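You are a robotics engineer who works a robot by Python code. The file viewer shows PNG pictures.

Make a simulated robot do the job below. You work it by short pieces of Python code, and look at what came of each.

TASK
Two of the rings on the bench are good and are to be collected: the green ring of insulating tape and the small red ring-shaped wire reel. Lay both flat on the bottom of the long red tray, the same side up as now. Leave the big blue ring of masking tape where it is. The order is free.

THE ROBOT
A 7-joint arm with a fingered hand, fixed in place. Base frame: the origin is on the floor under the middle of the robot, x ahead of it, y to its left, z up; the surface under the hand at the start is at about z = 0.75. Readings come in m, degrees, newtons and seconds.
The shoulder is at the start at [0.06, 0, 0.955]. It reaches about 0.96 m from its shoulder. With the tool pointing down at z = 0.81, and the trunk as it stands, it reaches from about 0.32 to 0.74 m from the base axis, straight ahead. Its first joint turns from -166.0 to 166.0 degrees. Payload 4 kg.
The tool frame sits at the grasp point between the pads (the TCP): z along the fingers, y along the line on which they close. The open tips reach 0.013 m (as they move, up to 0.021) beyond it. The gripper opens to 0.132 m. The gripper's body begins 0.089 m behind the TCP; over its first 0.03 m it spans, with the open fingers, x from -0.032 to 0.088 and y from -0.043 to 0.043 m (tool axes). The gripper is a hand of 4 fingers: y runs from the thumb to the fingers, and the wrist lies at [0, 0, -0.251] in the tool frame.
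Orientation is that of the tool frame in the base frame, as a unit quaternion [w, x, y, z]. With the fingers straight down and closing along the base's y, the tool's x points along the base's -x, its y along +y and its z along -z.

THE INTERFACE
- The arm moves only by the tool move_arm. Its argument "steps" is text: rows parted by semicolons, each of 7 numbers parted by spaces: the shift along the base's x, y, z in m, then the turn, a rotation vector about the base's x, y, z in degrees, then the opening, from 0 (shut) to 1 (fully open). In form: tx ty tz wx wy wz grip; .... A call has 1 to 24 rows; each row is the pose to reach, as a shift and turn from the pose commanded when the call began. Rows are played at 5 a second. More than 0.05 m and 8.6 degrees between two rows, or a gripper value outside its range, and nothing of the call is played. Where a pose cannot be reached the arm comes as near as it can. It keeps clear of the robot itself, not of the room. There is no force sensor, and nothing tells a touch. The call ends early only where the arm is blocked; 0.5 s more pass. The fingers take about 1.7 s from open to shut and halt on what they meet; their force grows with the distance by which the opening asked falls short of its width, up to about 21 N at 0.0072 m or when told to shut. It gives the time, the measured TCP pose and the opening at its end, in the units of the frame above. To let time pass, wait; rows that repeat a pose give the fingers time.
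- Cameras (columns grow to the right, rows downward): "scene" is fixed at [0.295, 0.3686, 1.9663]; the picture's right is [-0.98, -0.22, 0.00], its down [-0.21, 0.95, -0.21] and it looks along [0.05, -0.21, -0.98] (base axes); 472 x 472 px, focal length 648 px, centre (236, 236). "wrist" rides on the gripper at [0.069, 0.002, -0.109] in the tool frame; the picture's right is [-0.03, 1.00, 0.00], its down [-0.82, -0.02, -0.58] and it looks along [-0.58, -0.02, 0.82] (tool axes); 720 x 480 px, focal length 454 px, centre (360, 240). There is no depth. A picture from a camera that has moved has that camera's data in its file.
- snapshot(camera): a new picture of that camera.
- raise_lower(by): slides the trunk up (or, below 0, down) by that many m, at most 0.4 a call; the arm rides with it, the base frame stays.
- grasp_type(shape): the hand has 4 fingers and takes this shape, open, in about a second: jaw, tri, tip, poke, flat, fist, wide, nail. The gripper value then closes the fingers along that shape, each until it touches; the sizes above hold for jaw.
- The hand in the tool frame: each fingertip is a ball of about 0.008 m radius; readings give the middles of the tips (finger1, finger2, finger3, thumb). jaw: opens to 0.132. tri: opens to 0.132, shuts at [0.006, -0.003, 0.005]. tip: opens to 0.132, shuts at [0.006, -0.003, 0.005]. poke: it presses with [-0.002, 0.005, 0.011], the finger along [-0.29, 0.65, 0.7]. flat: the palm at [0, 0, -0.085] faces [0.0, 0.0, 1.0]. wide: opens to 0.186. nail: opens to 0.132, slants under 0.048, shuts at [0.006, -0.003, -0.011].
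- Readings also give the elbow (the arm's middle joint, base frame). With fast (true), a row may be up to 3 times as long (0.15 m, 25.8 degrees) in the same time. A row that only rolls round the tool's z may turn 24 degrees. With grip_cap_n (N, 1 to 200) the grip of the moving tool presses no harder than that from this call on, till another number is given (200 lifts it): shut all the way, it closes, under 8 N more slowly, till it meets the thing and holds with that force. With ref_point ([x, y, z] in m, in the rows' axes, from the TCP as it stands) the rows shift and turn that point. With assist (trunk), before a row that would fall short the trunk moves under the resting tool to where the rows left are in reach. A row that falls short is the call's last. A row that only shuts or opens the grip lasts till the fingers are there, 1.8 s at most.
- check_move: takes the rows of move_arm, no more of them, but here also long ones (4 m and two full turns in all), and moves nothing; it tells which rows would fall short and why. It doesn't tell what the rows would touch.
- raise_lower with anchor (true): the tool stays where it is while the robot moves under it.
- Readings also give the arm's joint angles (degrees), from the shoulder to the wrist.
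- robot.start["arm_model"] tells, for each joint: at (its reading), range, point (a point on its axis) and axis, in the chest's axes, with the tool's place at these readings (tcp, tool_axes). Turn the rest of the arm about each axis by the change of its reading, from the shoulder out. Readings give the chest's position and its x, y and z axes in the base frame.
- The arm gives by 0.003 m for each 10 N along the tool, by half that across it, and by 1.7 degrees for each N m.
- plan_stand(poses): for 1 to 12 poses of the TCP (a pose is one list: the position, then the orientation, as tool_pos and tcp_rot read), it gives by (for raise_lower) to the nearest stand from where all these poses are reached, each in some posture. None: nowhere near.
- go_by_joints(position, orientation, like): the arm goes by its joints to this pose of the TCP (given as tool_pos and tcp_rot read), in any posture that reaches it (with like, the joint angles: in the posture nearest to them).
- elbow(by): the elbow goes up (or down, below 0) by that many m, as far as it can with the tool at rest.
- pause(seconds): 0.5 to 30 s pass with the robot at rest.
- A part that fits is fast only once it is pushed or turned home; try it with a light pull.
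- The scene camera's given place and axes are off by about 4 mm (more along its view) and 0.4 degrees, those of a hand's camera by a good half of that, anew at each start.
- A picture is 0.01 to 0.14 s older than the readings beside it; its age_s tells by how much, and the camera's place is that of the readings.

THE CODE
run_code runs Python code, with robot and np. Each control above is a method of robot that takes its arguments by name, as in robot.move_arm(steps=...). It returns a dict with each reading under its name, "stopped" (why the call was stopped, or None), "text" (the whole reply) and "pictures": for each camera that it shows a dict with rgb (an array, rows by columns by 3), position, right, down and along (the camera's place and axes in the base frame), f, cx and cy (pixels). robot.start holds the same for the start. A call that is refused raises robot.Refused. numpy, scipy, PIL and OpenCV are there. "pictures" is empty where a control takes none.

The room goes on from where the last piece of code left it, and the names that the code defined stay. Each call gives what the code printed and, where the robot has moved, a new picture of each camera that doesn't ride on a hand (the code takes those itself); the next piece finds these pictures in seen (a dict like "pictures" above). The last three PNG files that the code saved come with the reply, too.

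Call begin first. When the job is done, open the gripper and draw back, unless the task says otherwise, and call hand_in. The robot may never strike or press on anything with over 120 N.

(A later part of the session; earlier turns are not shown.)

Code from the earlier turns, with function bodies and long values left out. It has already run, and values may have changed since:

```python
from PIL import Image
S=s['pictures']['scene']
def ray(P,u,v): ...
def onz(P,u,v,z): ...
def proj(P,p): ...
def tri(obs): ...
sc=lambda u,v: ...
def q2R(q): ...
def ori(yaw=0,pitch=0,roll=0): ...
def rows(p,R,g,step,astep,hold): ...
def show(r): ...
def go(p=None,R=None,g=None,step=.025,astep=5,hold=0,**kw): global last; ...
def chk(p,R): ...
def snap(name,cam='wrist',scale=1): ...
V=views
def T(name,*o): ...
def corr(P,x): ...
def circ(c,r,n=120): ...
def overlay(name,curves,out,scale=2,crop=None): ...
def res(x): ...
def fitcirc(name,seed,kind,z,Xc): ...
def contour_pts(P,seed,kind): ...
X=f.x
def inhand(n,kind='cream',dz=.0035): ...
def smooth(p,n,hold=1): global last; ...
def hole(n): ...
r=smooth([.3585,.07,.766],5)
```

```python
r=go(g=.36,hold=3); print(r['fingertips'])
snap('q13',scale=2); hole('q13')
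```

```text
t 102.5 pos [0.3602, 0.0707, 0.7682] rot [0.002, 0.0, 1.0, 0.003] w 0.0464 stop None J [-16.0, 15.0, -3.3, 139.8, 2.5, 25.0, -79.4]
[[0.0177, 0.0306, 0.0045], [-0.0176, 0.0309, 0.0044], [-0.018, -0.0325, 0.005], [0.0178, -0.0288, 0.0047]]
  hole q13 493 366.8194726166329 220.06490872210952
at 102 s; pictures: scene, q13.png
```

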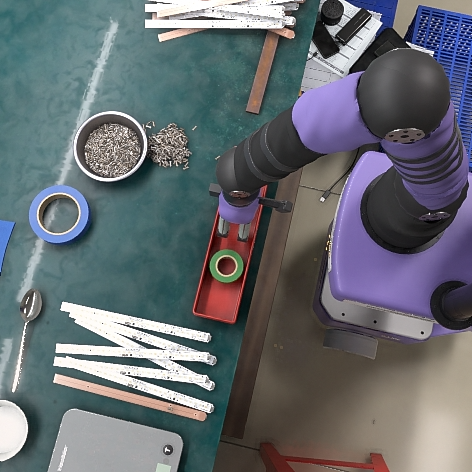

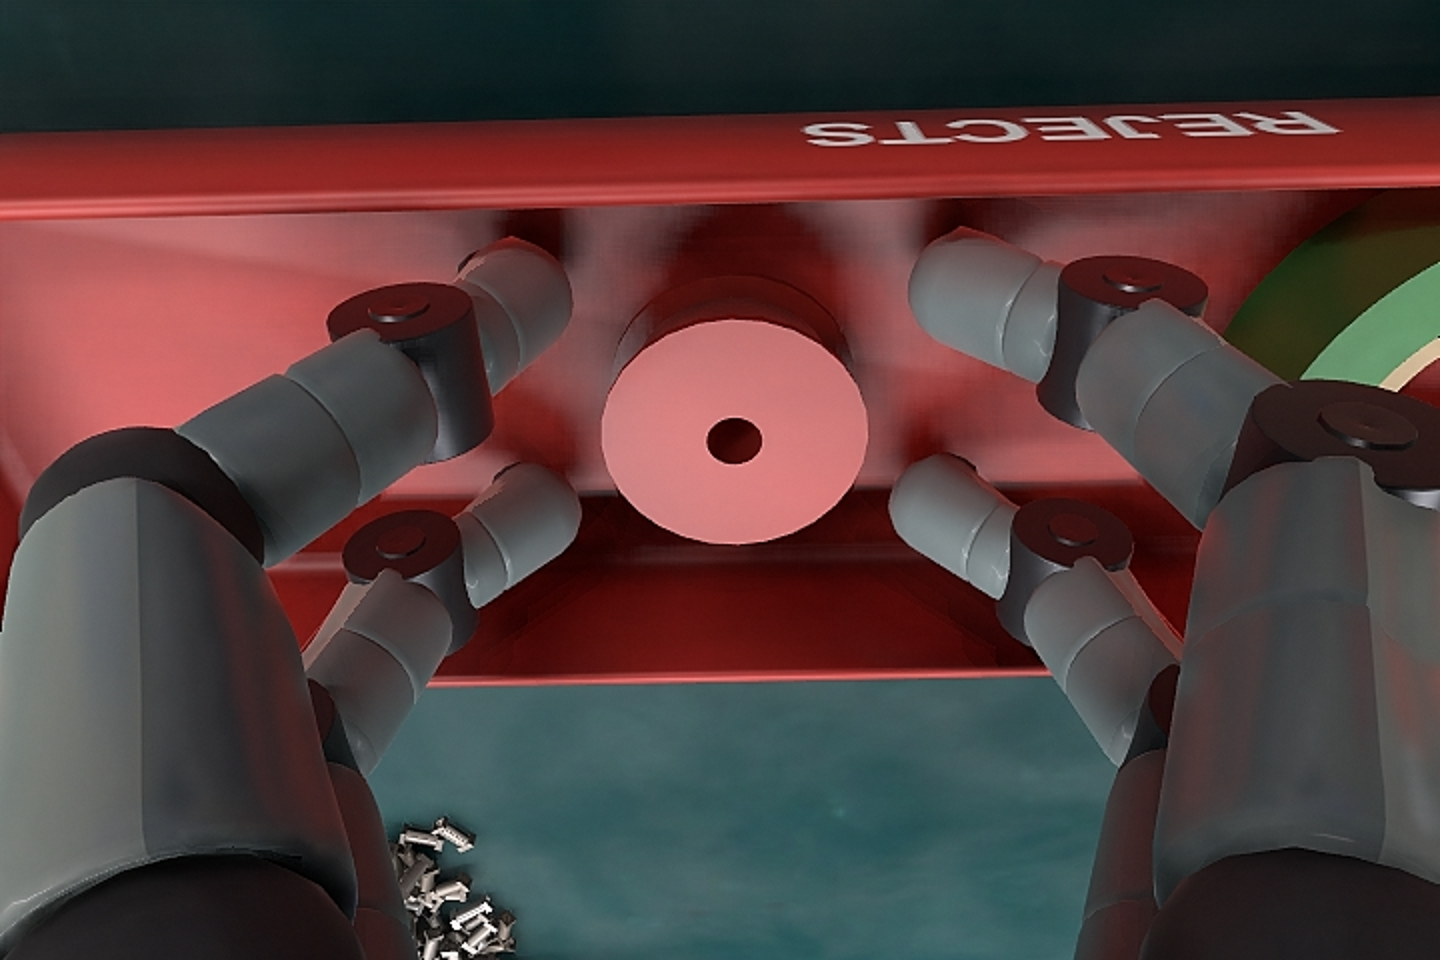

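```python
smooth([.3585,.07,.85],12)
snap('e0')
go([.40,.11,.95],ori(0,30))
go(g=1.0,grip_cap_n=200)
robot.pause(seconds=2)
snap('e1',scale=2)
for nm,kind,c in (('green','cream',[.359,.1765,.771]),('red','red',[.36,.071,.769])):
    try: print(nm,fitcirc('e1',c,kind,c[2],X))
    except Exception as e: print(nm,e)
go(robot.start['tool_pos'],ori())
snap('e2'); E=snap('e3','scene')
im=np.hstack([S['rgb'],E['rgb']]); Image.fromarray(im).resize((1888,944),Image.BICUBIC).save('e3.png')
```

```text
t 105.2 pos [0.3586, 0.0703, 0.8495] rot [-0.001, 0.0, 1.0, 0.001] w 0.0468 stop None J [-16.4, 3.2, -3.4, 134.9, 0.5, 42.0, -77.3]
t 106.9 pos [0.3996, 0.1105, 0.9506] rot [-0.256, -0.001, 0.967, 0.001] w 0.0468 stop None J [-14.8, 20.9, -1.9, 96.4, 7.0, 91.9, -78.8]
t 108.4 pos [0.4002, 0.1096, 0.9494] rot [-0.26, 0.0, 0.966, 0.0] w 0.1305 stop None J [-14.7, 21.2, -1.9, 96.1, 7.0, 92.2, -78.8]
green (array([0.3586, 0.1765, 0.0203]), np.float64(5.0166540341593376e-05))
red (array([0.5125, 0.0553, 0.1791]), np.float64(0.019764646968062797))
t 112.2 pos [0.478, 0.1027, 0.9725] rot [0.001, 0.001, 1.0, 0.0] w 0.1305 stop None J [-16.0, 11.2, -2.5, 100.4, 0.5, 68.3, -76.7]
at 112 s; pictures: scene, e1.png, e2.png, e3.png
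```

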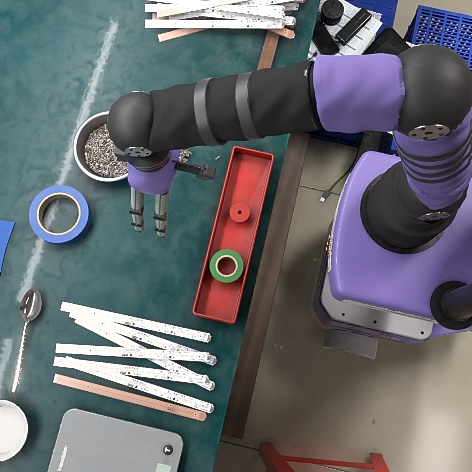

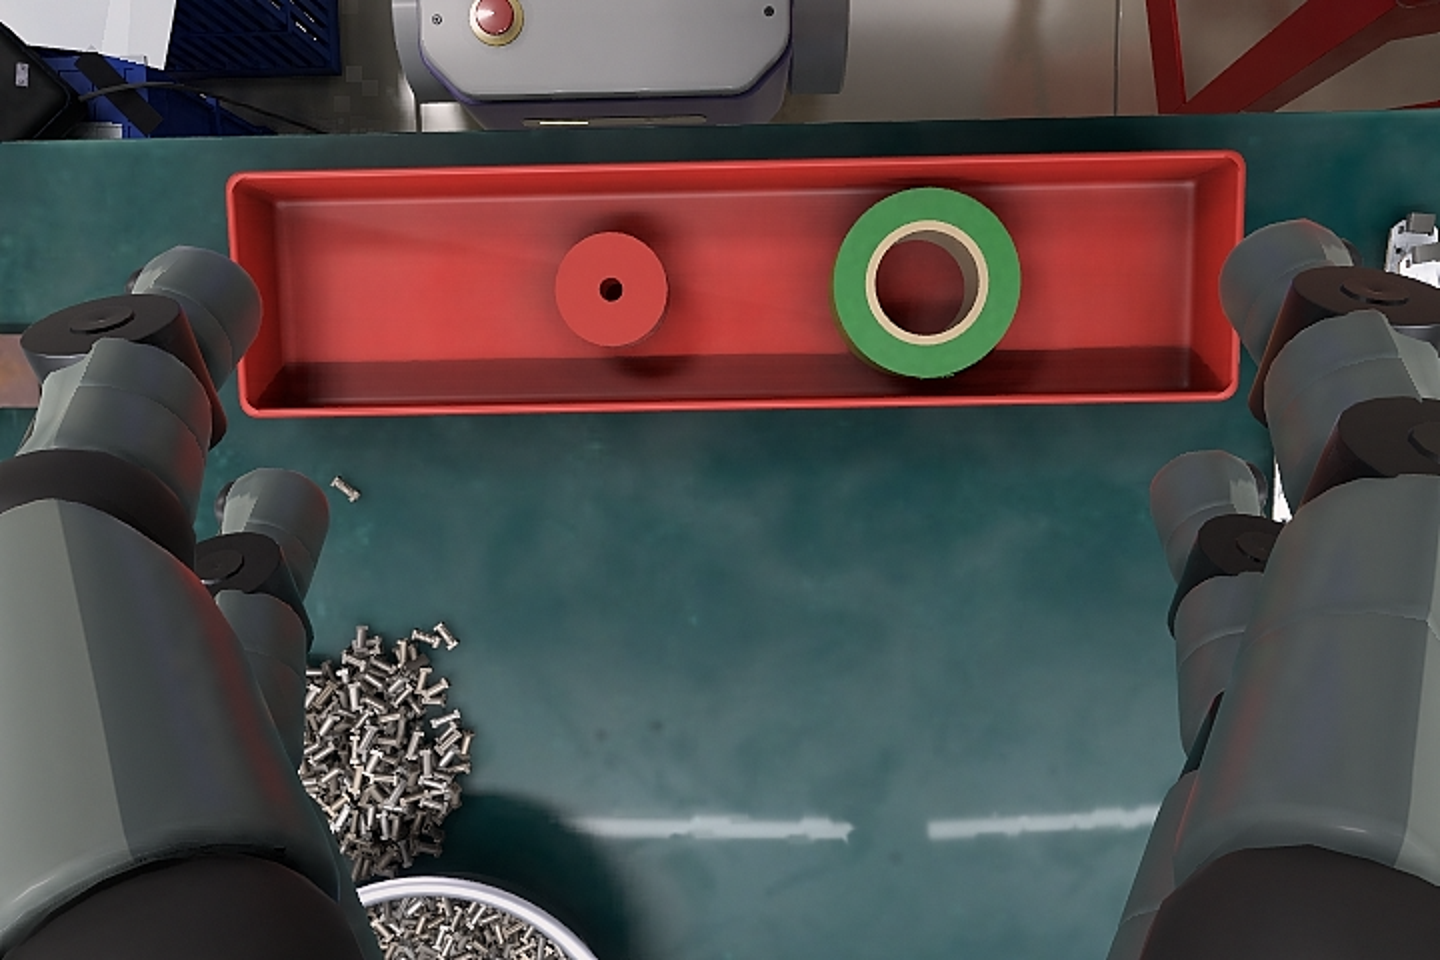

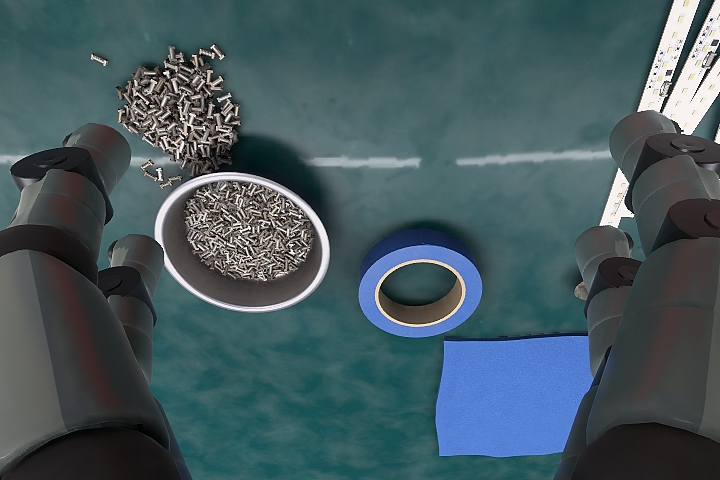

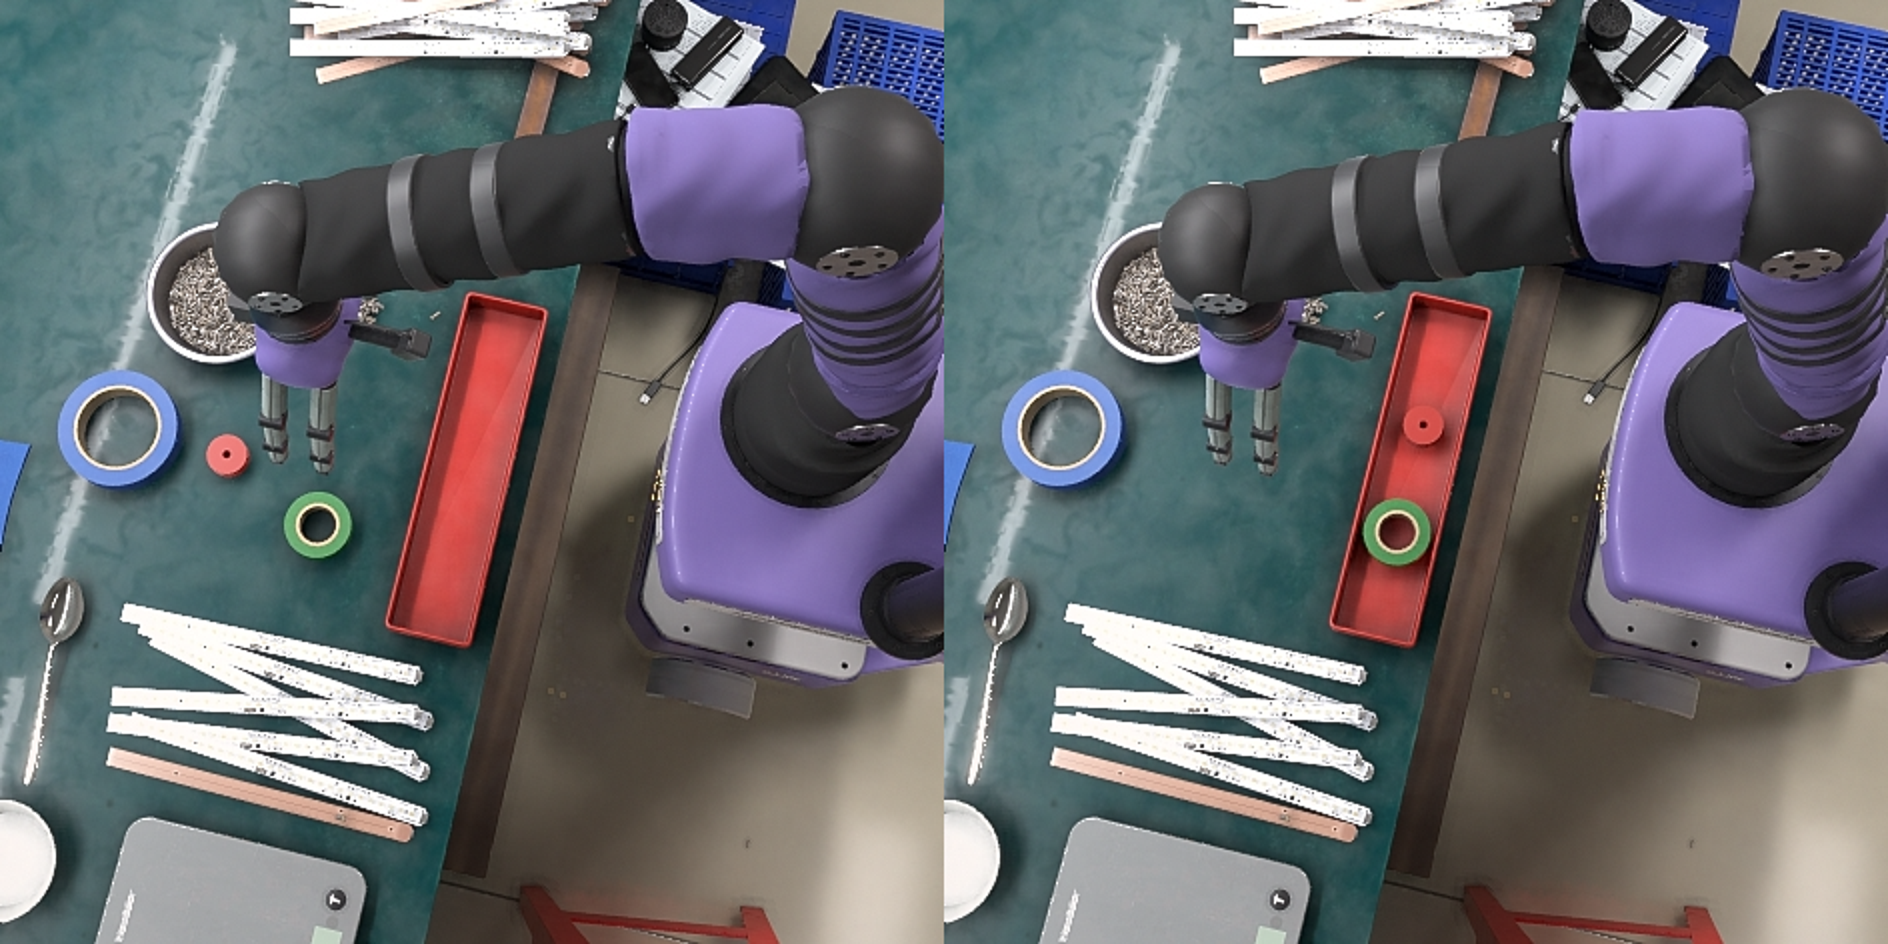

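Request:
hand_in()

```text
Handed in.
```

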